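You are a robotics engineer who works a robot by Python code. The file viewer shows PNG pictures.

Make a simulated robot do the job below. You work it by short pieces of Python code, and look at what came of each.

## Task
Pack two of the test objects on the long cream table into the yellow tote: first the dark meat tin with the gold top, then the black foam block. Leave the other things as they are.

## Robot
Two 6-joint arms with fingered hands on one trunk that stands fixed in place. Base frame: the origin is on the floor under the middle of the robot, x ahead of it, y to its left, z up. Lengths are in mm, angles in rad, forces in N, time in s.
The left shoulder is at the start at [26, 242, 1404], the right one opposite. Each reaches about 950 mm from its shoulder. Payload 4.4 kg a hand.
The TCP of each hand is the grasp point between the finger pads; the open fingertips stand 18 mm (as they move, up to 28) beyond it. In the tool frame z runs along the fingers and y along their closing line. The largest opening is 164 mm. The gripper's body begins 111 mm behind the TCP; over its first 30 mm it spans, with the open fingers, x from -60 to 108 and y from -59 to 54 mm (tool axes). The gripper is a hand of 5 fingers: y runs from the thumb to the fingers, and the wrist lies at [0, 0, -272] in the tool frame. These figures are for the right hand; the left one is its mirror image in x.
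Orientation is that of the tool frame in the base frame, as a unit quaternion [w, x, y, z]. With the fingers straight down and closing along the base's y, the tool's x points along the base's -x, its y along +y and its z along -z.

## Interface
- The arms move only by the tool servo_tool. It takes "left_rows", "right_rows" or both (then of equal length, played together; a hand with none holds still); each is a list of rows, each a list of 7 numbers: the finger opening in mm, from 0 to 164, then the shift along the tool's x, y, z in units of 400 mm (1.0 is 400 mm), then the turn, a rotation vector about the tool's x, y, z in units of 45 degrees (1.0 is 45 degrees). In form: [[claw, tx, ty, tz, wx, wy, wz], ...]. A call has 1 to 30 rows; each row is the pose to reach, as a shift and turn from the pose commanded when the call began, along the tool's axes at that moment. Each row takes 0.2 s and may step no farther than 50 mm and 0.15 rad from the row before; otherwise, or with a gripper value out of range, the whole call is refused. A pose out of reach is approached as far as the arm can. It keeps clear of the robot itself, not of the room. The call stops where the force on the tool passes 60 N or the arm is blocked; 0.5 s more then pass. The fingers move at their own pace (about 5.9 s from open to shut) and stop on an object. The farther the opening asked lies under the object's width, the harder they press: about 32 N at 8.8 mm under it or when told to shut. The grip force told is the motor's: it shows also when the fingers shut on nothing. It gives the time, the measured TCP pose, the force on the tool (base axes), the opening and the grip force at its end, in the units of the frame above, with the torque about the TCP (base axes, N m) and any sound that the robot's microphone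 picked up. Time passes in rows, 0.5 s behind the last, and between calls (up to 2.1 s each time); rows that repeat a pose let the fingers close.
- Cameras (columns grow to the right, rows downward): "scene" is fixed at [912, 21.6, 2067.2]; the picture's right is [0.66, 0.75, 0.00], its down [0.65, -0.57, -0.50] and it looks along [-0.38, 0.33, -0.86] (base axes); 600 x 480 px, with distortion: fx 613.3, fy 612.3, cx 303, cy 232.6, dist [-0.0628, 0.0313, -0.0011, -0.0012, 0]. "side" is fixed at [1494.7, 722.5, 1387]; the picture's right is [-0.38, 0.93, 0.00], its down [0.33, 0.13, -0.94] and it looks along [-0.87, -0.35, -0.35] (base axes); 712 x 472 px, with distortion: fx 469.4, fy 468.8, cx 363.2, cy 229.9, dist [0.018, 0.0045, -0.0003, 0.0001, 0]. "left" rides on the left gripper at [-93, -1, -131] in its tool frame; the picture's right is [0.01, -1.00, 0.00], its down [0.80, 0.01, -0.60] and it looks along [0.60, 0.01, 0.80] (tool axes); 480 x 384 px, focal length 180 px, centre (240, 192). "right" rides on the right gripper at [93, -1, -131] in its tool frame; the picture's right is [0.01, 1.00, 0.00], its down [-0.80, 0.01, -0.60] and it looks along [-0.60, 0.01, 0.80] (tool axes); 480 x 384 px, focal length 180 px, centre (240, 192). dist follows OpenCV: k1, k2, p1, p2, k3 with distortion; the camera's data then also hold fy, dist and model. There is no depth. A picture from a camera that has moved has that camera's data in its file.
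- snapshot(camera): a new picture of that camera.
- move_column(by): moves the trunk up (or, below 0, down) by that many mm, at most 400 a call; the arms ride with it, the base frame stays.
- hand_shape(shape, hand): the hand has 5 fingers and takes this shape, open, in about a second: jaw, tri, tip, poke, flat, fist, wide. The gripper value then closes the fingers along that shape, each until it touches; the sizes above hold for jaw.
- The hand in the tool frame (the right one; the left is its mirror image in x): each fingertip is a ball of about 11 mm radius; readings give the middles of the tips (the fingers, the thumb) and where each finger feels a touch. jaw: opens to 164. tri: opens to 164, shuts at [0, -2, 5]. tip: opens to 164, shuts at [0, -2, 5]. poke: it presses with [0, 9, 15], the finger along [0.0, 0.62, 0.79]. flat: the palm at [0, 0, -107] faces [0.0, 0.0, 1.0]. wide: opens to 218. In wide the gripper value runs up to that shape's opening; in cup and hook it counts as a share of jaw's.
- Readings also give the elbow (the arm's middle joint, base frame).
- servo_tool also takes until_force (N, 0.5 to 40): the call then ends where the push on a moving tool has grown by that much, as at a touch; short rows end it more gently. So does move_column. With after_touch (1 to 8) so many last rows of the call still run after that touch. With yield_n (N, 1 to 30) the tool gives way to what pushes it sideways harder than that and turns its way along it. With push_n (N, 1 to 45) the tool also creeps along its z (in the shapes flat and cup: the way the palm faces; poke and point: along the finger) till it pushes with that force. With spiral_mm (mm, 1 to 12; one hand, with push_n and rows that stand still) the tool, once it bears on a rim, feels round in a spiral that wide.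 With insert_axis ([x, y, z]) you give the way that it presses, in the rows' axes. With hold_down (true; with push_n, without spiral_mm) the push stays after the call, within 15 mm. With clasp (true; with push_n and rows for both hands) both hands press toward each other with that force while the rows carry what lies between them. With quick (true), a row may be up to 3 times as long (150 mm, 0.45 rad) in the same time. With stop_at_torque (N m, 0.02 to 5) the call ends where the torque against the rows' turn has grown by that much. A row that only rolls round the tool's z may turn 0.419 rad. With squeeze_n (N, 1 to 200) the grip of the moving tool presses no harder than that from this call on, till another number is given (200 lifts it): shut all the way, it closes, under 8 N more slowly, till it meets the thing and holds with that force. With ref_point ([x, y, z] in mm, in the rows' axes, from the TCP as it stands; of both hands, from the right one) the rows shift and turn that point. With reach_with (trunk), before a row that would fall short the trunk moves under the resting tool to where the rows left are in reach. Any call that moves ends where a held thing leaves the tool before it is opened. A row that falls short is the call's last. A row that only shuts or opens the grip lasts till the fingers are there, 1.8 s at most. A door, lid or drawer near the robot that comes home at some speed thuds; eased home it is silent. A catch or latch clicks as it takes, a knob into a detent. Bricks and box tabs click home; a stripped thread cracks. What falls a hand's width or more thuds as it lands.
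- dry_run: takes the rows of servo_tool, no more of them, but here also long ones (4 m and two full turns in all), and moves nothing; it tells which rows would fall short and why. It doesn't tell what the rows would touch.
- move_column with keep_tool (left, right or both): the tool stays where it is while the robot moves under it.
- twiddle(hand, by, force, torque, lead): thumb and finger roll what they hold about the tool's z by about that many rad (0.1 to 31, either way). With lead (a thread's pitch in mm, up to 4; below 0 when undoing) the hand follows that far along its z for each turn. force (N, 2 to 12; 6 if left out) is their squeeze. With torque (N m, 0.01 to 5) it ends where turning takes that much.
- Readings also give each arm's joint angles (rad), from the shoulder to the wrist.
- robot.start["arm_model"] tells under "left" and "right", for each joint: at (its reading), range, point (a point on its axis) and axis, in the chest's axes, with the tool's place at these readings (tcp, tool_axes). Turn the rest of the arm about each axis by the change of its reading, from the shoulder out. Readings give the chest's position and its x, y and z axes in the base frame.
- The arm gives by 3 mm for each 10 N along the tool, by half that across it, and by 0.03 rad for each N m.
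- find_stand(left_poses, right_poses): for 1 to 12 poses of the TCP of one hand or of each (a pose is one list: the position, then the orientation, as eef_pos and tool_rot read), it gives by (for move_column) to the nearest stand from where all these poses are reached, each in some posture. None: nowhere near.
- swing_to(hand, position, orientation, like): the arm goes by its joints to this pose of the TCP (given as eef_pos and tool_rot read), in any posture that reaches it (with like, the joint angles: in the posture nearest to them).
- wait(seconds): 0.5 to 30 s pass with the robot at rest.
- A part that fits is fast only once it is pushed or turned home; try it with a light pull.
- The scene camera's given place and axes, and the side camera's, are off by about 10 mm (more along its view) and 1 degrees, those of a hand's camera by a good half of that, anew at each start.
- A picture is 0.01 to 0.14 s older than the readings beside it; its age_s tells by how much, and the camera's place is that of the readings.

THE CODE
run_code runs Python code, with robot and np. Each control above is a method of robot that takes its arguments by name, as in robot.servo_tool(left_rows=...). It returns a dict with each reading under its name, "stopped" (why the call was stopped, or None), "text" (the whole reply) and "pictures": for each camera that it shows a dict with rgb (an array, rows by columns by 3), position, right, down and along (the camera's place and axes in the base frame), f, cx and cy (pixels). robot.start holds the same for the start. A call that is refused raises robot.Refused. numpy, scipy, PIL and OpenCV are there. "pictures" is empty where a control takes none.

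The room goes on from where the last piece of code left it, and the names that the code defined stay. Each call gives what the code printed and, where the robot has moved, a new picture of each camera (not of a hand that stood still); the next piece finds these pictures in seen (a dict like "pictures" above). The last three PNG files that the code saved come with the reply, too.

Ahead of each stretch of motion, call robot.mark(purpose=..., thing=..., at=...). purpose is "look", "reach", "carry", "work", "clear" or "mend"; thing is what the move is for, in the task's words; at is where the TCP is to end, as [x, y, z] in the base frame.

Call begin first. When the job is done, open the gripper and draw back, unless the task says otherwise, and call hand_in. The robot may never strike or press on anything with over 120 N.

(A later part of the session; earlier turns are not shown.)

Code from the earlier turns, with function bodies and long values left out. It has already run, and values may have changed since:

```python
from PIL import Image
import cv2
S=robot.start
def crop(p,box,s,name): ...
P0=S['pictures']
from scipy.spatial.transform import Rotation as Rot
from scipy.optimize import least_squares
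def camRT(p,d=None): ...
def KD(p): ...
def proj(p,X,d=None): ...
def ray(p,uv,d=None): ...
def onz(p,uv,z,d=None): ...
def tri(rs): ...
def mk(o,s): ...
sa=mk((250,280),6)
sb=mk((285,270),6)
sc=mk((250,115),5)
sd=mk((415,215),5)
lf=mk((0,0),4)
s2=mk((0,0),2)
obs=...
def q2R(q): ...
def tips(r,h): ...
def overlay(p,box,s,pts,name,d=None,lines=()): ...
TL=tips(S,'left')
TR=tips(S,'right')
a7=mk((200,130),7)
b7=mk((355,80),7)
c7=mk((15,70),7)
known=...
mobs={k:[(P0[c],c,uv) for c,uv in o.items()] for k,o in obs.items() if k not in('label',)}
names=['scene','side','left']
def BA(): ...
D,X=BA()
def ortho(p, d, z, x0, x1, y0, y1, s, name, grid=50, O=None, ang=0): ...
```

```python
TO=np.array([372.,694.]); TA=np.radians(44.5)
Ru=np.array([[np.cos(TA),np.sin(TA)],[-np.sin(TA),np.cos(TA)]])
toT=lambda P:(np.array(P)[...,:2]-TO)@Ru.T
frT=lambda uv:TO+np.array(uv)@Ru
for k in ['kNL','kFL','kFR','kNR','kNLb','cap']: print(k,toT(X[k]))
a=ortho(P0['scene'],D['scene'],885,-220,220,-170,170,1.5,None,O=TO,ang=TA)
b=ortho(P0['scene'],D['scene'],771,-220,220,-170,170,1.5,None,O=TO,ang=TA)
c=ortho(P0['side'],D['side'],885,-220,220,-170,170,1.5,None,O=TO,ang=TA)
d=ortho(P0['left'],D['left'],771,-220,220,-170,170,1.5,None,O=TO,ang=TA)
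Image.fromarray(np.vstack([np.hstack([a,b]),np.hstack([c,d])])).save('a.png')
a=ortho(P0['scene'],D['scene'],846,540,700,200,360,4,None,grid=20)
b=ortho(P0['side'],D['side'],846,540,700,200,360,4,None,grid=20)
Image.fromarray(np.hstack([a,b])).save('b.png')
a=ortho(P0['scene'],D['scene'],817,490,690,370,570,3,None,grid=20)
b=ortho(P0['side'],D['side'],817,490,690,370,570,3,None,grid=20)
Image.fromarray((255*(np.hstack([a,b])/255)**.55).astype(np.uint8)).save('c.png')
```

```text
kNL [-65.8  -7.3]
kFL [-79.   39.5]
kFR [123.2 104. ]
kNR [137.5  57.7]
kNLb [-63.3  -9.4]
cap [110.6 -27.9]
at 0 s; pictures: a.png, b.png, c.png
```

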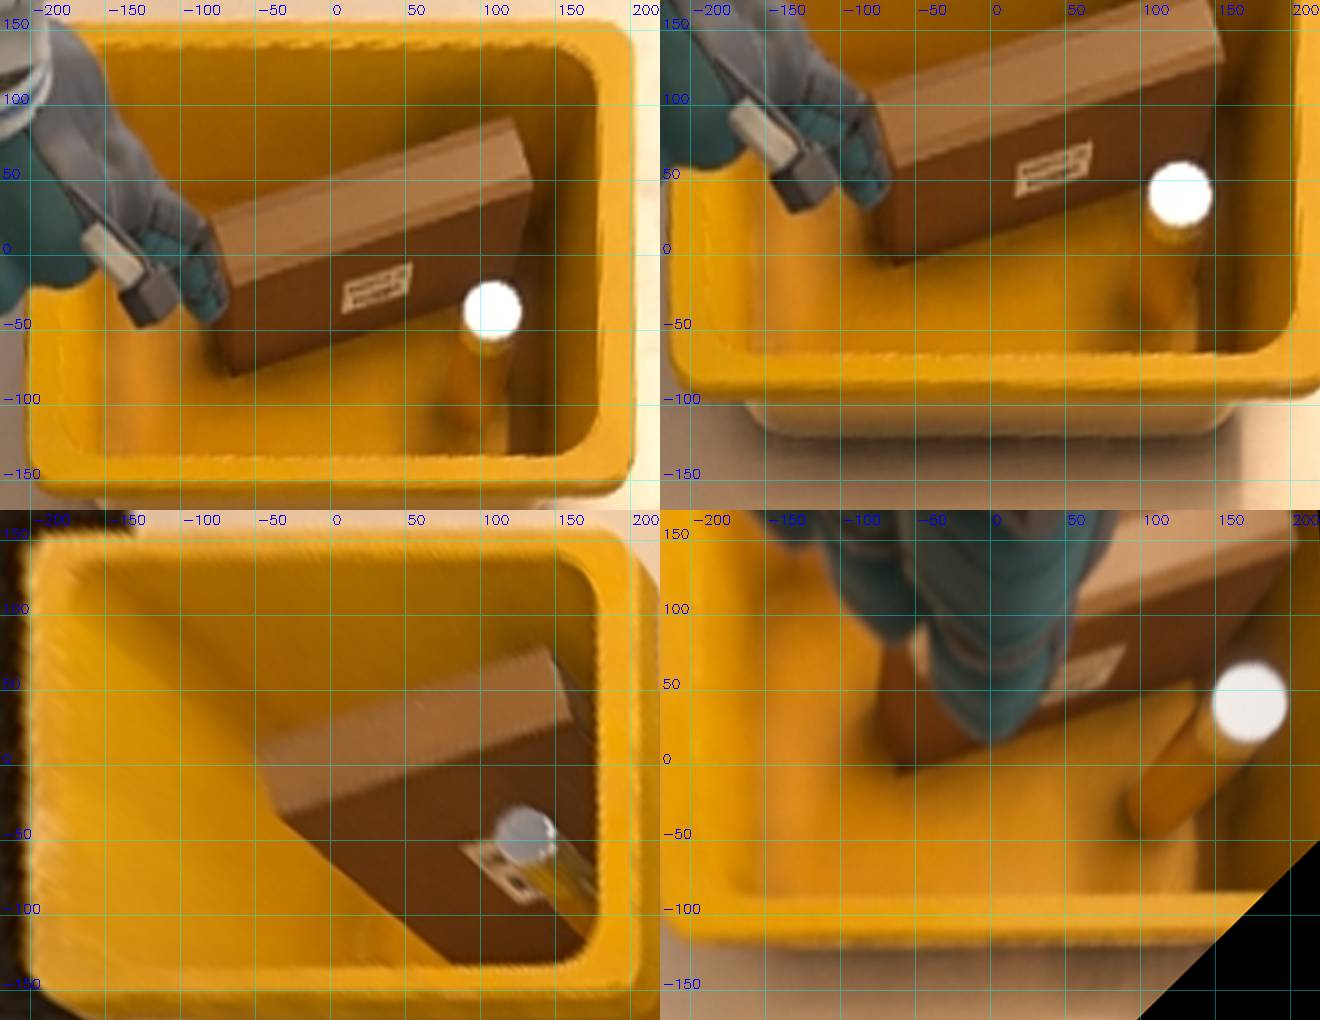

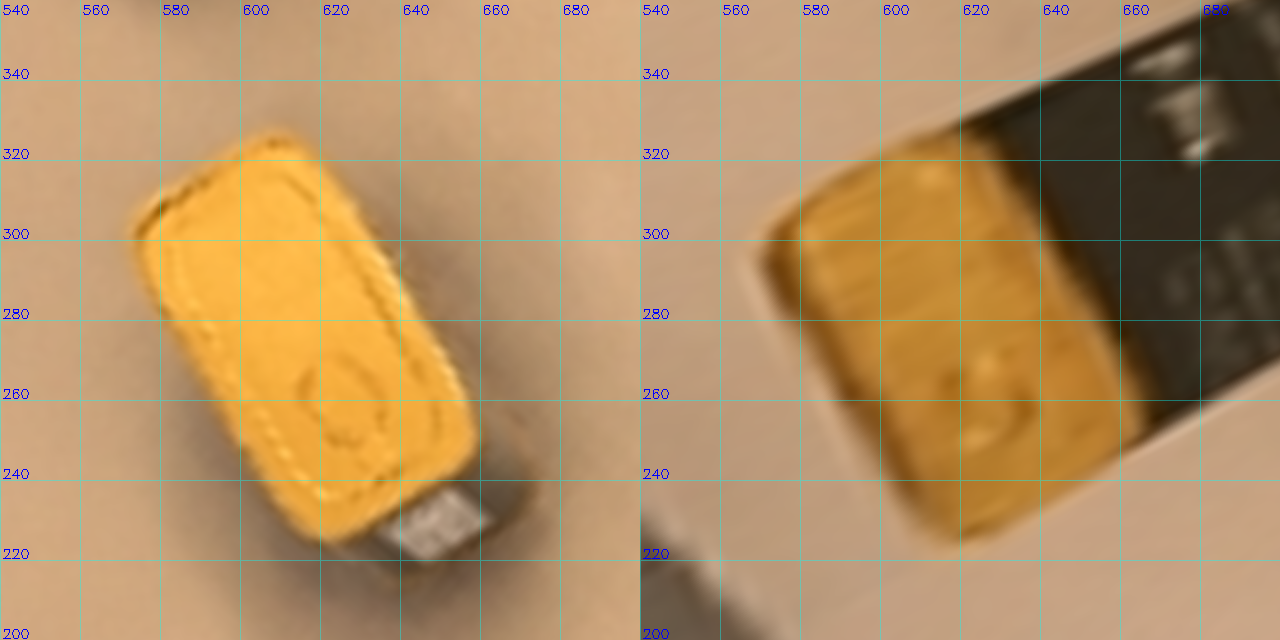

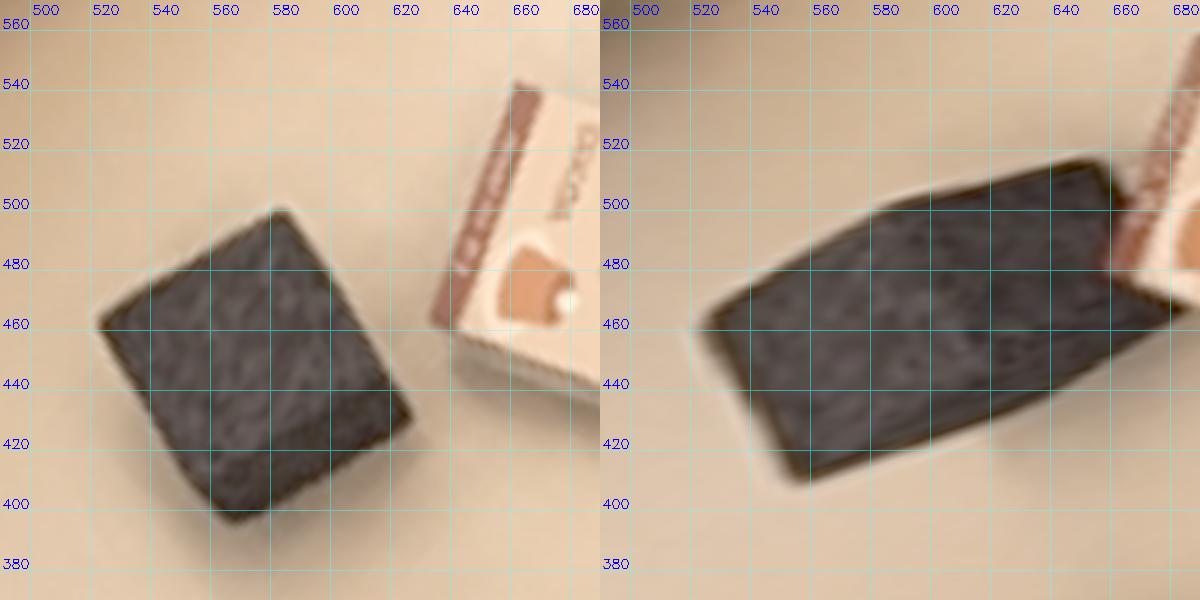

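```python
def plane(p,a,b,d):
    t,v=ray(p,a,d); _,w=ray(p,b,d); n=np.cross(v,w); n/=np.linalg.norm(n); return n,n@t
n1,d1=plane(P0['side'],(213,295),(181,5),D['side']); n2,d2=plane(P0['left'],(378,79),(478,95),D['left'])
for z in (0,500,1000,1400):
    print(z,np.linalg.solve(np.array([n1,n2,[0,0,1]]),[d1,d2,z]))
print('table corner',onz(P0['side'],(186,303),766,D['side']),onz(P0['right'],(369,120),766))
print('tin bottom',[onz(P0['side'],sb(250,357),z,D['side']) for z in (760,766,772)])
crop(P0['side'],(0,0,356,320),3,'a.png')
def Ryaw(deg):
    a=np.radians(deg); y=np.array([np.cos(a),np.sin(a),0]); z=np.array([0,0,-1.]); return np.c_[np.cross(y,z),y,z]
def R2q(R):
    q=Rot.from_matrix(R).as_quat(); return [float(q[3]),*map(float,q[:3])]
pose=lambda p,deg:[*map(float,p),*R2q(Ryaw(deg))]
print(robot.find_stand(left_poses=[pose([616,276,823],30),pose([570,455,805],121),pose([408,657,826],45),pose([350,590,810],135),pose([408,657,1000],45)])['text'])
```

```text
0 [ 359.3 -295.3    0. ]
500 [ 370.3 -276.9  500. ]
1000 [ 381.2 -258.5 1000. ]
1400 [ 390.  -243.8 1400. ]
table corner [ 664.1 -107.5  766. ] [ 649.8 -141.1  766. ]
tin bottom [array([628.9, 284.5, 760. ]), array([637.2, 288.7, 766. ]), array([645.5, 292.9, 772. ])]
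by: -200.0
at 0 s; pictures: scene, side, a.png
```

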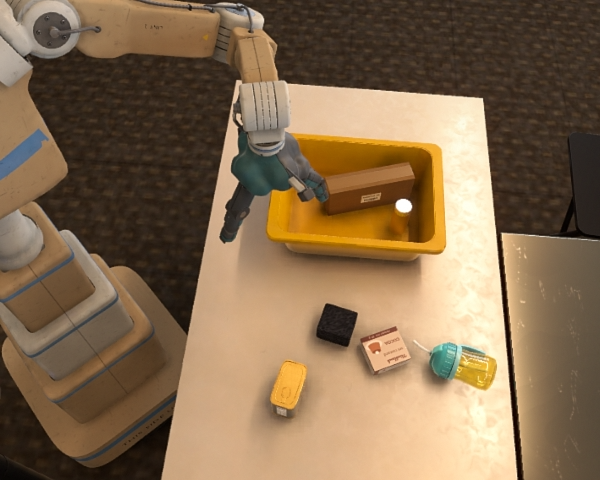

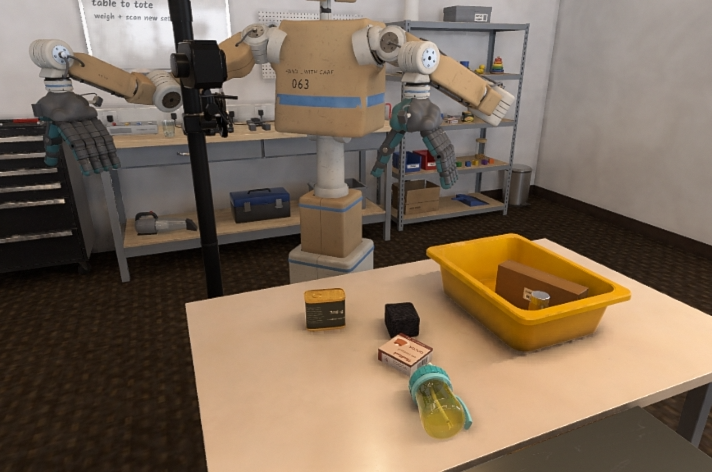

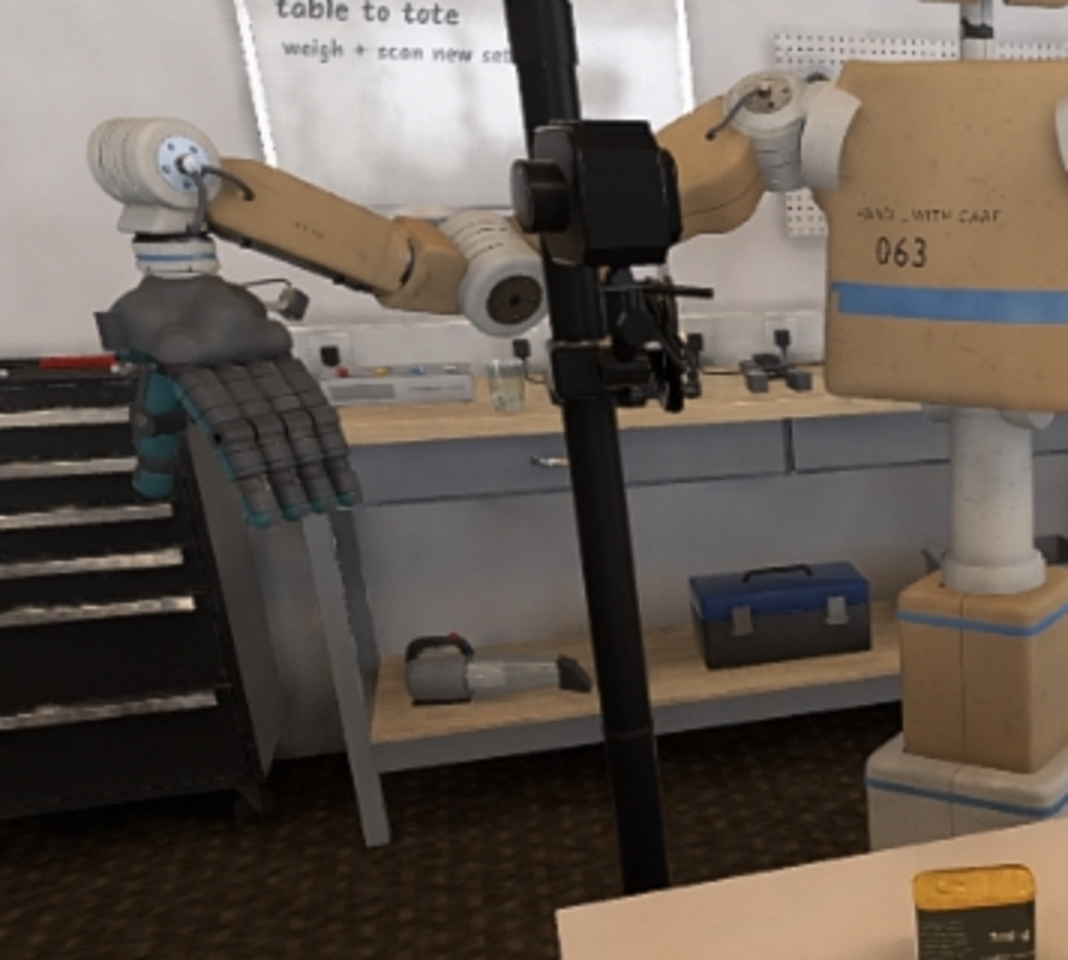

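```python
FZ=771
def sd_rbox(P,c,h,ang,r):
    a=np.radians(ang); d=P[...,:2]-c; q=np.stack([abs(d[...,0]*np.cos(a)+d[...,1]*np.sin(a)),abs(-d[...,0]*np.sin(a)+d[...,1]*np.cos(a))],-1)-(np.array(h)-r)
    return np.linalg.norm(np.maximum(q,0),axis=-1)+np.minimum(q.max(-1),0)-r
def prism(P,c,h,ang,r,top):
    s=sd_rbox(P,np.array(c),h,ang,r); dz=P[...,2]-top
    return np.where(dz>0,np.hypot(np.maximum(s,0),dz),s)
def wall(P):
    f=np.clip((P[...,2]-FZ)/(885-FZ),0,1); h=np.stack([152+26*f,112+23*f],-1)
    q=abs(P[...,:2])-(h-32); s=-(np.linalg.norm(np.maximum(q,0),axis=-1)+np.minimum(q.max(-1),0)-32)
    dz=P[...,2]-885
    return np.where(dz>0,np.hypot(np.maximum(s,0),dz),s)
def env(P,extra=None):
    L=[wall(P),prism(P,(29,48.5),(106.5,24.5),17.7,1,868),prism(P,(110.6,-28),(19.5,19.5),0,19.4,871)]
    if extra is not None: L.append(prism(P,*extra))
    return np.stack(L,-1)
def handpts(gap):
    ty=gap/2+11; ky=36+(ty-11)*39/82+3; pts=[]
    for x,s,o in [(43,1,0),(14,1,0),(-14,1,0),(-43,1,0),(0,-1,3)]:
        for f in np.linspace(0,1,5): pts.append([x,s*(ty+o+(ky-ty)*f),16-70*f,12+3*f+o*f])
        for f in (.5,1): pts.append([x,s*(ky+o+(39-ky)*f),-54-60*f,15+o])
    return np.array(pts)
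def objpts(hx,hy,r,zb):
    pts=[]
    for x in np.linspace(-hx+r,hx-r,7):
        for y in (-hy+r,hy-r): pts.append([x,y,zb,r])
    for y in np.linspace(-hy+r,hy-r,5):
        for x in (-hx+r,hx-r): pts.append([x,y,zb,r])
    return np.array(pts)
def place(pts,u,v,ang,z):
    a=np.radians(ang); y=np.array([np.cos(a),np.sin(a)]); x=np.array([-y[1],y[0]])
    off=np.c_[pts[:,:1]*x+pts[:,1:2]*y,z-pts[:,2]]
    return np.stack([u,v,np.zeros_like(u)],-1)[...,None,:]+off
tinP=np.vstack([handpts(52+16),objpts(48,26,12,57)]); foamP=np.vstack([handpts(64+14),objpts(37,32,3,43)])
U,V=np.meshgrid(np.arange(-140,100,3.),np.arange(-100,100,3.))
for nm,pp,z in (('tin',tinP,FZ+57),('foam',foamP,FZ+43)):
    for ang in range(-180,180,15):
        c=(env(place(pp,U,V,ang,z)).min(-1)-pp[:,3]).min(-1); i=np.unravel_index(c.argmax(),c.shape)
        c2=np.where(U<-65,c,-99); j=np.unravel_index(c2.argmax(),c.shape)
        print(nm,ang,U[i],V[i],round(c[i],1),'| left',U[j],V[j],round(c[j],1))
```

```text
tin -180 -95.0 -52.0 6.4 | left -95.0 -52.0 6.4
tin -165 -89.0 -49.0 5.8 | left -89.0 -49.0 5.8
tin -150 22.0 -40.0 6.9 | left -83.0 -46.0 2.5
tin -135 37.0 -37.0 9.0 | left -68.0 -49.0 -3.1
tin -120 37.0 -40.0 7.8 | left -68.0 -55.0 -9.3
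tin -105 28.0 -49.0 4.7 | left -98.0 -55.0 -1.8
tin -90 -95.0 -49.0 7.9 | left -95.0 -49.0 7.9
tin -75 -83.0 -46.0 7.2 | left -83.0 -46.0 7.2
tin -60 -68.0 -46.0 1.8 | left -68.0 -46.0 1.8
tin -45 -101.0 -43.0 3.0 | left -101.0 -43.0 3.0
tin -30 -104.0 -43.0 3.0 | left -104.0 -43.0 3.0
tin -15 7.0 -46.0 8.5 | left -98.0 -52.0 3.1
tin 0 10.0 -49.0 12.1 | left -83.0 -58.0 3.6
tin 15 16.0 -49.0 9.7 | left -68.0 -64.0 -2.4
tin 30 22.0 -55.0 4.5 | left -107.0 -61.0 -0.2
tin 45 -104.0 -64.0 0.6 | left -104.0 -64.0 0.6
tin 60 -98.0 -64.0 2.0 | left -98.0 -64.0 2.0
tin 75 -104.0 -61.0 -2.4 | left -104.0 -61.0 -2.4
tin 90 34.0 -58.0 0.2 | left -92.0 68.0 -5.4
tin 105 40.0 -52.0 5.7 | left -101.0 59.0 -5.3
tin 120 43.0 -58.0 6.0 | left -92.0 -67.0 -2.4
tin 135 -83.0 -61.0 3.6 | left -83.0 -61.0 3.6
tin 150 -83.0 -58.0 3.8 | left -83.0 -58.0 3.8
tin 165 -89.0 -55.0 5.0 | left -89.0 -55.0 5.0
foam -180 -71.0 -52.0 9.7 | left -71.0 -52.0 9.7
foam -165 -26.0 -43.0 7.8 | left -71.0 -49.0 2.0
foam -150 19.0 -34.0 6.3 | left -80.0 -43.0 -1.4
foam -135 37.0 -31.0 7.2 | left -86.0 65.0 -7.7
foam -120 40.0 -37.0 1.5 | left -92.0 68.0 -8.5
foam -105 97.0 -31.0 0.0 | left -98.0 -52.0 -6.6
foam -90 -95.0 -46.0 4.0 | left -95.0 -46.0 4.0
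foam -75 -101.0 -40.0 5.6 | left -101.0 -40.0 5.6
foam -60 -98.0 -34.0 6.4 | left -98.0 -34.0 6.4
foam -45 -98.0 -34.0 5.7 | left -98.0 -34.0 5.7
foam -30 -92.0 -37.0 5.0 | left -92.0 -37.0 5.0
foam -15 -89.0 -46.0 5.0 | left -89.0 -46.0 5.0
foam 0 4.0 -46.0 13.7 | left -68.0 -55.0 6.1
foam 15 10.0 -55.0 13.1 | left -68.0 -67.0 0.8
foam 30 10.0 -61.0 4.1 | left -104.0 -70.0 -6.2
foam 45 16.0 -64.0 -0.9 | left -107.0 -61.0 -3.3
foam 60 -98.0 -61.0 -2.2 | left -98.0 -61.0 -2.2
foam 75 -110.0 38.0 -2.5 | left -110.0 38.0 -2.5
foam 90 49.0 -55.0 -2.7 | left -107.0 11.0 -5.3
foam 105 49.0 -52.0 2.3 | left -98.0 -10.0 -6.3
foam 120 58.0 -55.0 2.5 | left -89.0 -64.0 -5.1
foam 135 58.0 -61.0 2.8 | left -77.0 -61.0 0.5
foam 150 -71.0 -55.0 8.5 | left -71.0 -55.0 8.5
foam 165 -71.0 -55.0 12.3 | left -71.0 -55.0 12.3
at 0 s; pictures: none, as the robot has not moved
```

```python
from scipy.optimize import differential_evolution
def wall(P):
    f=np.clip((P[...,2]-FZ)/(885-FZ),0,1); h=np.stack([155+23*f,114+21*f],-1)
    q=abs(P[...,:2])-(h-30); s=-(np.linalg.norm(np.maximum(q,0),axis=-1)+np.minimum(q.max(-1),0)-30)
    dz=P[...,2]-885
    return np.where(dz>0,np.hypot(np.maximum(s,0),dz),s)
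HT,HF=66,45
tinP=np.vstack([handpts(52+14),objpts(48,26,12,HT)]); foamP=np.vstack([handpts(64+12),objpts(37,32,3,HF)])
def clr(x):
    A=np.array
    c1=(env(place(tinP,A(x[0]),A(x[1]),x[2],FZ+HT))-tinP[:,3:]).min(0)
    c2=(env(place(foamP,A(x[3]),A(x[4]),x[5],FZ+HF),((x[0],x[1]),(26,48),x[2],12,FZ+82))-foamP[:,3:]).min(0)
    return c1,c2
for tb,fb in [(((-30,70),(-80,-20),(-40,40)),((-120,-50),(-80,-10),(130,220))),
              (((-30,70),(-80,-20),(-40,40)),((-120,-50),(-80,-10),(-100,40))),
              (((-30,70),(-80,-20),(60,150)),((-120,-50),(-80,-10),(130,220))),
              (((-30,70),(-80,-20),(150,270)),((-120,-50),(-80,-10),(130,220))),
              (((-120,-50),(-80,-10),(-110,100)),((-30,70),(-80,-20),(-40,40))),
              (((-120,-50),(-80,-10),(-110,100)),((-30,70),(-80,-20),(140,250)))]:
    r=differential_evolution(lambda x:-min(np.r_[clr(x)]),list(tb)+list(fb),seed=1,maxiter=70,popsize=12,polish=False)
    print(r.x,-r.fun,clr(r.x))
```

```text
[ 19.9 -52.9  15.9 -74.1 -56.4 147.7] 10.193334688623338 (array([10.7, 14.3, 10.3]), array([ 10.3,  10.2, 109.4,  10.2]))
[  11.1  -52.4    3.2 -101.9  -38.4  -70.7] 8.435373352150435 (array([12.8, 15.8, 15.3]), array([  8.4,   8.5, 126.5,  15.2]))
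[ 38.4 -53.7 108.9 -75.  -57.5 145.8] 9.096487549632698 (array([9.4, 9.2, 9.1]), array([  9.1,   9.2, 112.5,   9.2]))
[ 35.1 -39.  234.7 -76.3 -56.5 169. ] 11.50494069695661 (array([11.5, 11.5, 11.5]), array([15.6, 14. , 96.5, 12.2]))
[-98.2 -41.8 -89.5  14.6 -59.3  25.1] 8.615639511696987 (array([  8.7,   8.6, 141.4]), array([8.6, 8.9, 8.6, 8.7]))
[-95.  -49.9 -80.5  46.  -64.  170.6] 8.658878976108753 (array([  9.8,  11.3, 134.4]), array([ 8.7,  8.7,  8.7, 21.7]))
at 0 s; pictures: none, as the robot has not moved
```

```python
M=S['arm_model']['left']; C0=np.array(S['chest position']); CA=np.array(S['chest axes']).T
def fk(q,dz=0):
    R=np.eye(3); t=np.zeros(3); pts=[]
    for i in range(7):
        ax=np.array(M['axis'][i]); p=np.array(M['point'][i]); pts.append(R@p+t)
        if not ax.any(): continue
        Ri=Rot.from_rotvec(ax/np.linalg.norm(ax)*(q[i]-M['at'][i])).as_matrix()
        t=t+R@(p-Ri@p); R=R@Ri
    w=lambda p:C0+[0,0,dz]+CA@p
    return w(R@np.array(M['tcp'])+t),CA@R@np.array(M['tool_axes']).T,[w(p) for p in pts]
print(fk(S['left_joint angles'])[:2])
idx=[0,1,3,4,5,6]
def ik(p,R,dz,q0):
    def full(x): q=np.zeros(7); q[idx]=x; return q
    def r(x):
        a,B,_=fk(full(x),dz); return np.r_[a-p,300*Rot.from_matrix(B@R.T).as_rotvec()]
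    lo=np.array(M['range'])[idx,0].copy(); hi=np.array(M['range'])[idx,1].copy(); lo[4]=-3;hi[4]=3
    s=least_squares(r,np.clip(np.array(q0)[idx],lo+1e-3,hi-1e-3),bounds=(lo,hi)); return full(s.x),np.linalg.norm(s.fun)
tinT=frT([20,-53]); foamT=frT([-74,-56]); print(tinT,foamT)
WP=[('over tin',[616,276,920],30),('tin',[616,276,832],30),('tin up',[600,300,960],30),('mid',[500,480,990],45),('over',[*tinT,985],60.5),('put',[*tinT,837],60.5),
('over foam',[570,455,900],121),('foam',[570,455,811],121),('foam up',[540,470,950],130),('over',[*foamT,960],192),('put',[*foamT,816],192)]
np.set_printoptions(precision=2,suppress=True)
for dz in (0,-60,-100,-140,-200):
    print('dz',dz); q=S['left_joint angles']
    for n,p,y in WP:
        q,e=ik(np.array(p),Ryaw(y),dz,S['left_joint angles']); print('  ',n,q,round(e,1))
```

```text
(array([ 383.6,  417.1, 1105.6]), array([[-1.,  0.,  0.],
       [ 0.,  1., -0.],
       [-0., -0., -1.]]))
[423.4 670.2] [358.5 602.2]
dz 0
   over tin [ 0.72  0.25  0.    1.03 -2.86  1.74 -2.54] 3.8
   tin [ 0.75  0.23  0.    0.71 -2.86  1.45 -2.6 ] 10.0
   tin up [ 0.68  0.31  0.    1.2  -2.82  1.87 -2.53] 0.0
   mid [ 0.4   0.76  0.    1.47 -2.38  1.88 -2.31] 0.0
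   over [ 0.25  1.1   0.    1.17 -2.09  1.62 -2.37] 0.0
   put [ 0.34  0.86  0.    0.78 -2.3   1.36 -2.58] 0.0
   over foam [ 0.58  0.55  0.    1.02 -2.64  1.65 -1.14] 0.0
   foam [ 0.64  0.47  0.    0.67 -2.7   1.37 -1.24] 0.0
   foam up [ 0.5   0.64  0.    1.25 -2.53  1.79 -0.92] 0.0
   over [-0.07  1.17  0.    1.58 -1.97  1.51  0.2 ] 0.0
   put [ 0.01  0.85  0.    1.27 -2.27  1.38 -0.02] 0.0
dz -60
   over tin [ 0.75  0.27  0.    1.16 -2.84  1.89 -2.5 ] 0.0
   tin [ 0.72  0.24  0.    0.95 -2.86  1.66 -2.56] 6.5
   tin up [ 0.73  0.35  0.    1.29 -2.77  2.01 -2.49] 0.0
   mid [ 0.46  0.84  0.    1.53 -2.29  1.98 -2.24] 0.0
   over [ 0.26  1.2   0.    1.24 -1.99  1.69 -2.32] 0.0
   put [ 0.28  0.95  0.    0.98 -2.22  1.48 -2.47] 0.0
   over foam [ 0.6   0.6   0.    1.15 -2.58  1.79 -1.09] 0.0
   foam [ 0.59  0.52  0.    0.93 -2.66  1.57 -1.17] 0.0
   foam up [ 0.54  0.71  0.    1.34 -2.46  1.91 -0.86] 0.0
   over [-0.09  1.35  0.    1.65 -1.8   1.5   0.26] 0.0
   put [-0.03  0.97  0.    1.42 -2.16  1.46  0.08] 0.0
dz -100
   over tin [ 0.78  0.3   0.    1.22 -2.82  1.98 -2.48] 0.0
   tin [ 0.72  0.25  0.    1.06 -2.86  1.77 -2.53] 2.5
   tin up [ 0.77  0.37  0.    1.33 -2.73  2.09 -2.46] 0.0
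   mid [ 0.51  0.88  0.    1.56 -2.22  2.04 -2.21] 0.0
   over [ 0.29  1.26  0.    1.27 -1.93  1.74 -2.29] 0.0
   put [ 0.26  1.02  0.    1.08 -2.16  1.55 -2.42] 0.0
   over foam [ 0.62  0.64  0.    1.22 -2.54  1.87 -1.06] 0.0
   foam [ 0.58  0.56  0.    1.05 -2.63  1.68 -1.13] 0.0
   foam up [ 0.58  0.75  0.    1.38 -2.41  1.98 -0.83] 0.0
   over [-0.12  1.48  0.    1.68 -1.67  1.47  0.29] 0.0
   put [-0.05  1.06  0.    1.51 -2.08  1.49  0.14] 0.0
dz -140
   over tin [ 0.83  0.32  0.    1.26 -2.78  2.06 -2.46] 0.0
   tin [ 0.74  0.27  0.    1.15 -2.85  1.87 -2.51] 0.0
   tin up [ 0.83  0.4   0.    1.36 -2.69  2.16 -2.44] 0.0
   mid [ 0.56  0.93  0.    1.57 -2.16  2.1  -2.17] 0.0
   over [ 0.32  1.32  0.    1.28 -1.88  1.79 -2.28] 0.0
   put [ 0.25  1.08  0.    1.15 -2.1   1.61 -2.38] 0.0
   over foam [ 0.65  0.67  0.    1.27 -2.5   1.95 -1.03] 0.0
   foam [ 0.59  0.59  0.    1.14 -2.59  1.77 -1.1 ] 0.0
   foam up [ 0.62  0.79  0.    1.41 -2.36  2.05 -0.8 ] 0.0
   over [-0.16  1.64  0.    1.7  -1.52  1.41  0.29] 0.0
   put [-0.07  1.16  0.    1.57 -1.98  1.51  0.19] 0.0
dz -200
   over tin [ 0.9   0.36  0.    1.29 -2.73  2.17 -2.43] 0.0
   tin [ 0.79  0.3   0.    1.23 -2.81  2.   -2.48] 0.0
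   tin up [ 0.92  0.44  0.    1.37 -2.64  2.26 -2.4 ] 0.0
   mid [ 0.66  0.98  0.    1.56 -2.09  2.19 -2.14] 0.0
   over [ 0.4   1.39  0.    1.27 -1.84  1.89 -2.27] 0.0
   put [ 0.26  1.18  0.    1.23 -2.    1.68 -2.32] 0.0
   over foam [ 0.72  0.73  0.    1.31 -2.45  2.06 -0.99] 0.0
   foam [ 0.63  0.65  0.    1.23 -2.53  1.9  -1.05] 0.0
   foam up [ 0.71  0.84  0.    1.43 -2.29  2.15 -0.76] 0.0
   over [-0.28  1.93  0.    1.67 -1.23  1.28  0.22] 4.8
   put [-0.09  1.34  0.    1.65 -1.81  1.5   0.26] 0.0
at 0 s; pictures: none, as the robot has not moved
```

```python
from scipy.interpolate import PchipInterpolator
from scipy.spatial.transform import Slerp
def Rt(yaw,lean=0): return Ryaw(yaw)@Rot.from_euler('y',lean,degrees=True).as_matrix()
for l in (-5,-3,3,4,5):
    print(l,ik(np.array([616,276,832]),Rt(30,l),0,S['left_joint angles']))
last=S
def cur(): return np.array(last['left_eef_pos']),q2R(last['left_tool_rot'])
def torows(PS,RS,GS):
    p0,R0=cur()
    return [[float(g),*map(float,R0.T@(p-p0)/400),*map(float,Rot.from_matrix(R0.T@R).as_rotvec()/(np.pi/4))] for p,R,g in zip(PS,RS,GS)]
def bez(C,t):
    C=[np.array(c,float) for c in C]
    from math import comb
    n=len(C)-1; return sum(comb(n,i)*((1-t)**(n-i)*t**i)[:,None]*c for i,c in enumerate(C))
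def path(ctrl,R1,g,n,rot=(0,1),g0=None):
    p0,R0=cur(); t=np.linspace(0,1,400); B=bez([p0]+list(ctrl),t); s=np.r_[0,np.cumsum(np.linalg.norm(np.diff(B,axis=0),axis=1))]
    k=np.arange(1,n+1)/n; e=.75*(.5-.5*np.cos(np.pi*k))+.25*k
    PS=np.c_[[np.interp(e*s[-1],s,B[:,i]) for i in range(3)]].T
    kk=np.clip((k-rot[0])/(rot[1]-rot[0]),0,1); er=.6*(.5-.5*np.cos(np.pi*kk))+.4*kk
    RS=Slerp([0,1],Rot.from_matrix([R0,R1]))(np.clip(er,0,1)).as_matrix()
    GS=np.full(n,g) if g0 is None else g0+(g-g0)*k
    return PS,RS,GS
def go(PRG,**kw):
    global last
    last=robot.servo_tool(left_rows=torows(*PRG),**kw)
    print('\n'.join(l for l in last['text'].split('\n') if not l.startswith('right')))
    return last
def dry(PRG):
    r=np.array(torows(*PRG)); d=np.diff(np.vstack([np.zeros(7),r]),axis=0)
    print('max step',np.linalg.norm(d[:,1:4],axis=1).max()*400,np.linalg.norm(d[:,4:],axis=1).max()*np.pi/4)
    print(robot.dry_run(left_rows=r.tolist())['text'])
for l in (-4,4):
    W=[([616,276,900],30,l),([616,276,832],30,l),([605,290,930],30,l),([520,440,990],45,l),([*tinT,985],60.5,l),([*tinT,837],60.5,l),([*tinT,950],60.5,l),([570,455,900],121,0),([570,455,811],121,0),([540,470,950],130,0),([*foamT,960],192,0),([*foamT,816],192,0)]
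    dry(([np.array(w[0]) for w in W],[Rt(w[1],w[2]) for w in W],[100]*len(W)))
```

```text
-5 (array([ 0.69,  0.24,  0.  ,  0.82, -2.81,  1.45, -2.6 ]), np.float64(1.9796682606747251e-13))
-3 (array([ 0.71,  0.23,  0.  ,  0.79, -2.85,  1.45, -2.59]), np.float64(1.4549516490079927e-12))
3 (array([ 0.82,  0.23,  0.  ,  0.58, -2.86,  1.42, -2.61]), np.float64(21.843622206107046))
4 (array([ 0.87,  0.23,  0.  ,  0.48, -2.86,  1.39, -2.63]), np.float64(25.66728608374664))
5 (array([ 1.08,  0.22,  0.  ,  0.03, -2.86,  1.18, -2.67]), np.float64(23.726874872390606))
max step 334.56241570146534 1.0821052286895934
left hand would fall short: row 1 (row 1: joint 5 at its end (1 is at the shoulder); short by 323.0 mm and 1.012 rad; another posture of the arm reaches the last pose; with reach_with the robot looks for a place from which the rows are in reach)
left fingertips at the last pose, as now bent (base frame): [[257.0, 624.0, 812.0], [263.0, 595.0, 812.0], [269.0, 568.0, 812.0], [275.0, 540.0, 812.0], [452.0, 621.0, 815.0]]
max step 334.56241570146534 1.0821052286895934
left hand would fall short: row 1, 2, 3, 4 (row 1: joint 5 at its end (1 is at the shoulder); short by 324.0 mm and 1.03 rad; another posture of the arm reaches the last pose; with reach_with the robot looks for a place from which the rows are in reach)
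left fingertips at the last pose, as now bent (base frame): [[257.0, 624.0, 812.0], [263.0, 595.0, 812.0], [269.0, 568.0, 812.0], [275.0, 540.0, 812.0], [452.0, 621.0, 815.0]]
at 0 s; pictures: scene, side
```

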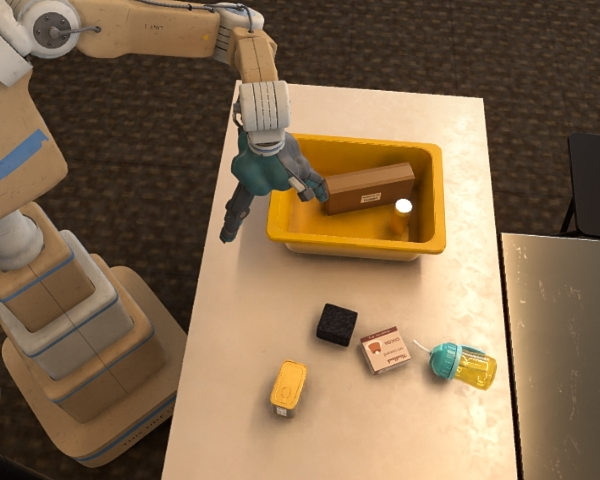

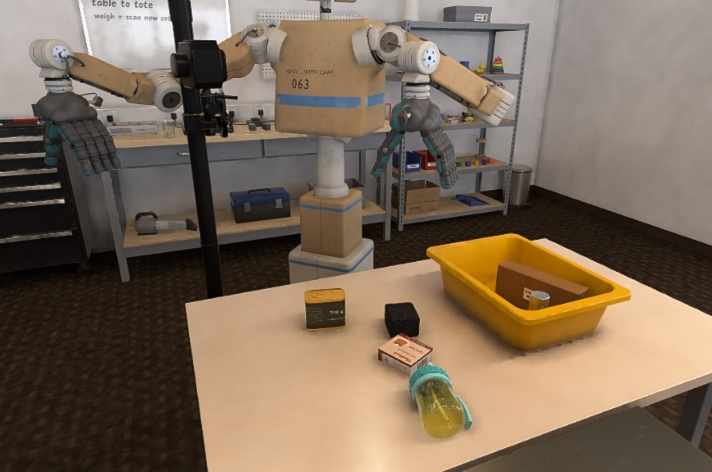

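```python
LEAN=-5
def chk(PRG):
    q=last['left_joint angles']; dz=last['chest position'][2]-C0[2]
    for p,R in zip(*PRG[:2]):
        q,e=ik(p,R,dz,q); print(p.round(),q,round(e,1))
PR=path([[450,410,1010],[616,276,970],[616,276,900]],Rt(30,LEAN),95,15)
chk(PR); dry(PR)
```

```text
[ 395.  418. 1095.] [ 0.25  1.03  0.    2.03 -1.95  2.02 -1.09] 0.0
[ 404.  415. 1084.] [ 0.26  0.97  0.    2.01 -2.01  2.03 -1.17] 0.0
[ 417.  410. 1071.] [ 0.28  0.9   0.    1.97 -2.09  2.05 -1.27] 0.0
[ 433.  402. 1055.] [ 0.31  0.81  0.    1.92 -2.19  2.07 -1.4 ] 0.0
[ 453.  391. 1040.] [ 0.34  0.72  0.    1.86 -2.3   2.07 -1.54] 0.0
[ 475.  378. 1024.] [ 0.38  0.63  0.    1.78 -2.4   2.07 -1.68] 0.0
[ 499.  362. 1009.] [ 0.42  0.55  0.    1.7  -2.5   2.05 -1.82] 0.0
[523. 346. 994.] [ 0.47  0.48  0.    1.61 -2.58  2.01 -1.96] 0.0
[546. 329. 980.] [ 0.51  0.42  0.    1.51 -2.65  1.96 -2.08] 0.0
[568. 313. 965.] [ 0.56  0.37  0.    1.41 -2.7   1.9  -2.19] 0.0
[586. 299. 951.] [ 0.6   0.33  0.    1.31 -2.74  1.84 -2.29] 0.0
[601. 288. 936.] [ 0.63  0.3   0.    1.21 -2.77  1.78 -2.38] 0.0
[611. 280. 921.] [ 0.66  0.28  0.    1.13 -2.78  1.73 -2.45] 0.0
[615. 277. 908.] [ 0.67  0.27  0.    1.07 -2.79  1.68 -2.51] 0.0
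[616. 276. 900.] [ 0.67  0.27  0.    1.05 -2.79  1.66 -2.55] 0.0
max step 32.69294369976936 0.0939166513718272
left hand would fall short: row 3, 4, 5, 6, 7, 8 (row 3: joint 5 at its end (1 is at the shoulder); short by 11.0 mm and 0.035 rad; another posture of the arm reaches the last pose; with reach_with the robot looks for a place from which the rows are in reach)
left fingertips at the last pose, as now bent (base frame): [[716.0, 283.0, 900.0], [702.0, 308.0, 898.0], [688.0, 332.0, 895.0], [674.0, 357.0, 893.0], [530.0, 226.0, 899.0]]
at 0 s; pictures: scene, side
```

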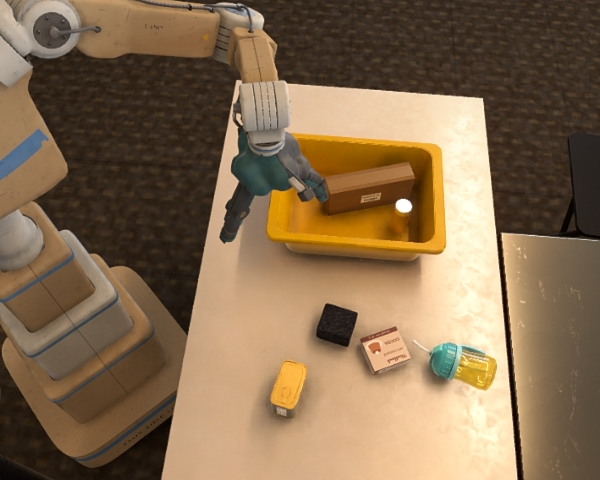

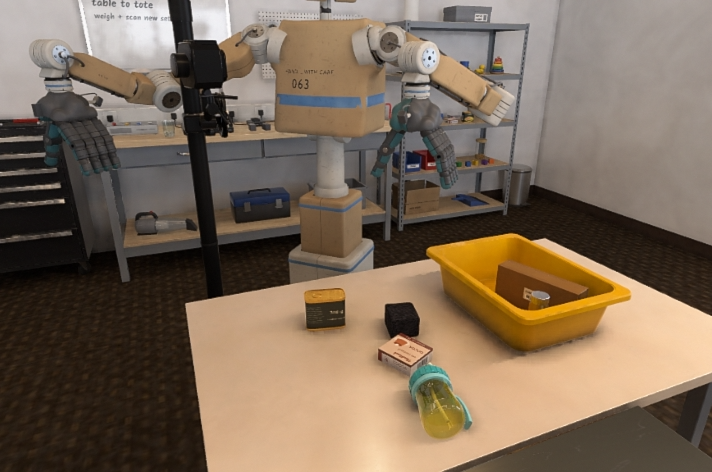

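```python
PS,RS,GS=path([[430,415,1000],[616,276,965],[616,276,900]],Rt(30,LEAN),95,14,g0=164)
k=np.arange(1,15)/14
RS=[Rot.from_euler('y',-5*np.sin(np.pi*min(1,a/.85)),degrees=True).as_matrix()@R for a,R in zip(k,RS)]
PR=(PS,RS,GS); chk(PR); dry(PR)
```

```text
[ 394.  418. 1093.] [ 0.23  1.05  0.    2.05 -1.94  1.97 -1.08] 0.0
[ 402.  415. 1080.] [ 0.21  1.01  0.    2.05 -2.    1.95 -1.16] 0.0
[ 414.  410. 1063.] [ 0.21  0.94  0.    2.03 -2.09  1.95 -1.27] 0.0
[ 432.  401. 1045.] [ 0.23  0.84  0.    1.98 -2.2   1.96 -1.4 ] 0.0
[ 454.  388. 1028.] [ 0.27  0.73  0.    1.93 -2.32  1.97 -1.56] 0.0
[ 478.  372. 1011.] [ 0.31  0.63  0.    1.85 -2.43  1.97 -1.71] 0.0
[504. 355. 995.] [ 0.36  0.53  0.    1.76 -2.54  1.95 -1.87] 0.0
[530. 338. 980.] [ 0.42  0.46  0.    1.65 -2.62  1.92 -2.02] 0.0
[555. 320. 966.] [ 0.48  0.39  0.    1.53 -2.69  1.88 -2.15] 0.0
[577. 304. 951.] [ 0.54  0.34  0.    1.4  -2.73  1.84 -2.26] 0.0
[595. 291. 937.] [ 0.6   0.31  0.    1.27 -2.76  1.79 -2.36] 0.0
[608. 282. 923.] [ 0.65  0.29  0.    1.15 -2.78  1.73 -2.44] 0.0
[615. 277. 909.] [ 0.67  0.27  0.    1.08 -2.79  1.68 -2.51] 0.0
[616. 276. 900.] [ 0.67  0.27  0.    1.05 -2.79  1.66 -2.55] 0.0
max step 34.96648984900619 0.09999538846572233
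every row is in reach
left fingertips at the last pose, as now bent (base frame): [[716.0, 283.0, 900.0], [702.0, 308.0, 898.0], [688.0, 332.0, 895.0], [674.0, 357.0, 893.0], [530.0, 226.0, 899.0]]
at 0 s; pictures: scene, side
```

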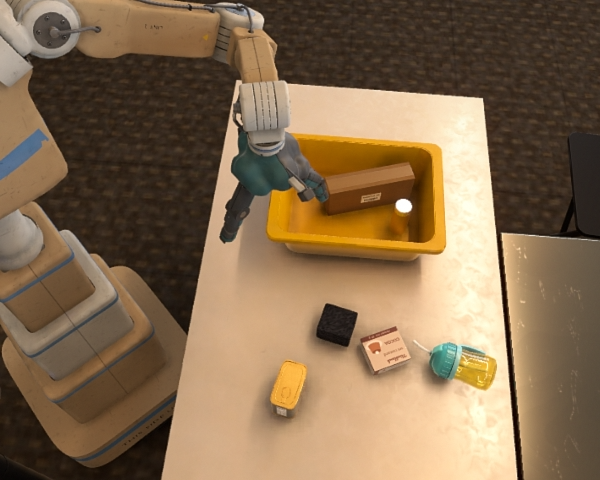

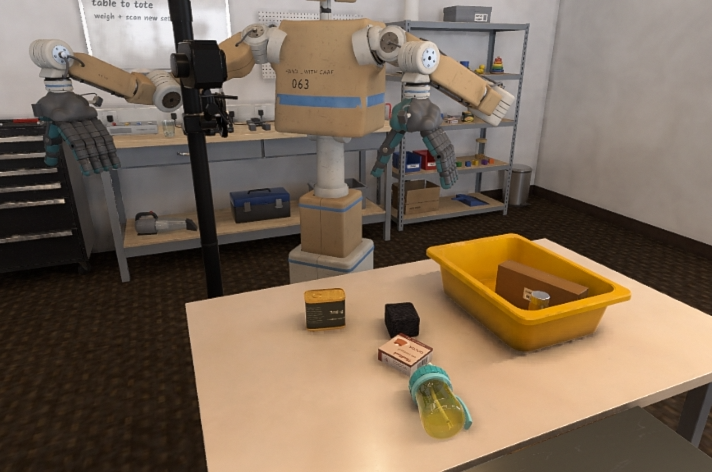

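```python
robot.mark(purpose="reach",thing="dark meat tin with the gold top",at=[616,276,830])
go(PR)
P1=last['pictures']; r1=last
def rect(c,hx,hy,yaw,z):
    R=Ryaw(yaw); return [np.r_[c[:2],z]+R[:,0]*a*hx+R[:,1]*b*hy for a,b in((1,1),(1,-1),(-1,-1),(-1,1))]
overlay(P1['left'],(0,0,480,384),2,tips(last,'left'),'a.png',D['left'],[rect([616,276],48,26,30,847)])
overlay(P1['side'],(260,170,440,350),5,tips(last,'left'),'b.png',D['side'],[rect([616,276],48,26,30,847)])
overlay(P1['scene'],(200,110,460,460),3,tips(last,'left'),'c.png',D['scene'])
```

```text
time: 4.0
left_eef_pos: [613.8, 273.8, 901.1]
left_tool_rot: [0.038, 0.499, 0.866, -0.018]
left_wrist_force: [0.4, 0.5, -0.4]
left_wrist_torque: [0.0, -0.04, 0.0]
left_finger_gap: 93.4
left_gripper_force: 0.0
left_shape: jaw
left_fingertips: [[-42.7, 58.0, 6.0], [-14.2, 57.8, 6.4], [14.0, 58.4, 5.9], [42.8, 58.1, 5.4], [0.2, -62.5, 2.7]]
left_joint angles: [0.634, 0.267, 0.0, 1.131, -2.796, 1.691, -2.534]
left_elbow: [267.5, 308.3, 1147.6]
left joints allow a turn about the tool's z of: [0.349, -5.411]
trunk travel left (down, up): [-655.0, 87.0]
chest position: [10.5, -2.3, 1402.4]
chest axes: [[1.0, 0.0, -0.0091], [0.0, 1.0, 0.0011], [0.0091, -0.0011, 1.0]]
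Traceback (most recent call last):
  File "code14", line 7, in <module>
    overlay(P1['left'],(0,0,480,384),2,tips(last,'left'),'a.png',D['left'],[rect([616,276],48,26,30,847)])
            ~~^^^^^^^^
KeyError: 'left'
at 4 s; pictures: scene, left, side
```

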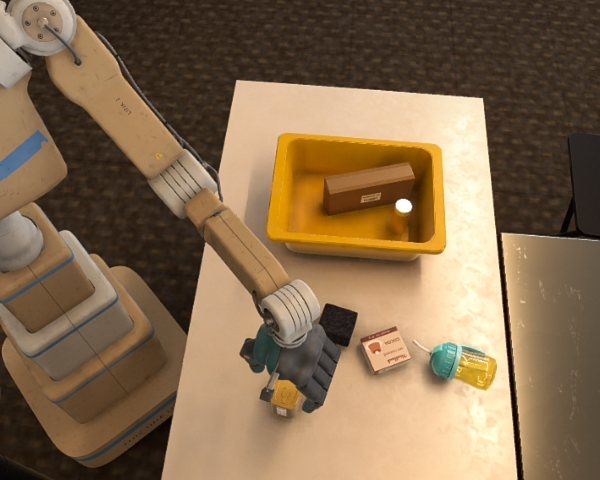

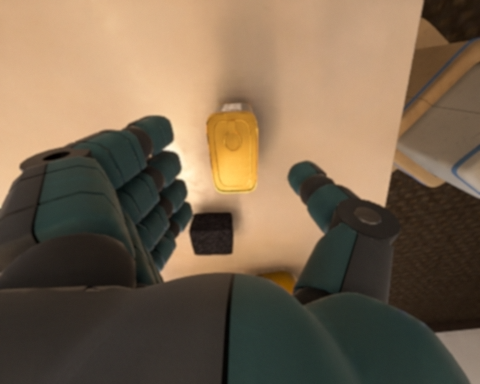

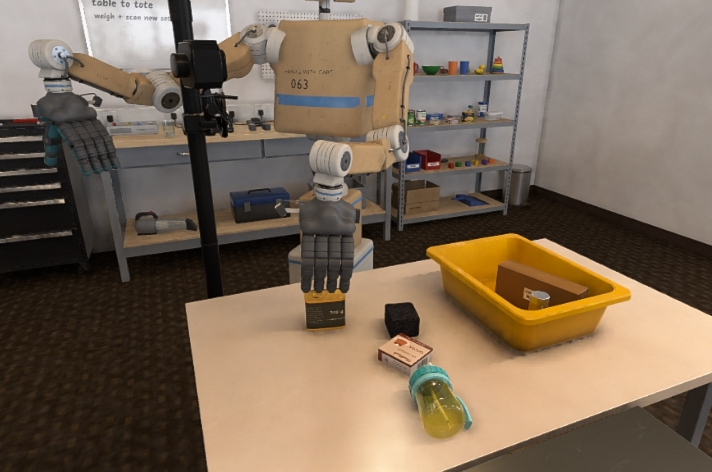

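```python
P1=dict(seen)
overlay(P1['left'],(120,80,360,280),5,tips(last,'left'),'a.png',D['left'],[rect([616,276],48,26,30,847),rect([569.5,455],37,32,121,817)])
overlay(P1['side'],(260,170,440,350),5,tips(last,'left'),'b.png',D['side'],[rect([616,276],48,26,30,847)])
a=ortho(P1['scene'],D['scene'],885,-220,220,-170,170,1.5,None,O=TO,ang=TA)
b=ortho(P1['scene'],D['scene'],771,-220,220,-170,170,1.5,None,O=TO,ang=TA)
Image.fromarray(np.hstack([a,b])).save('c.png')
```

```text
at 4 s; pictures: a.png, b.png, c.png
```

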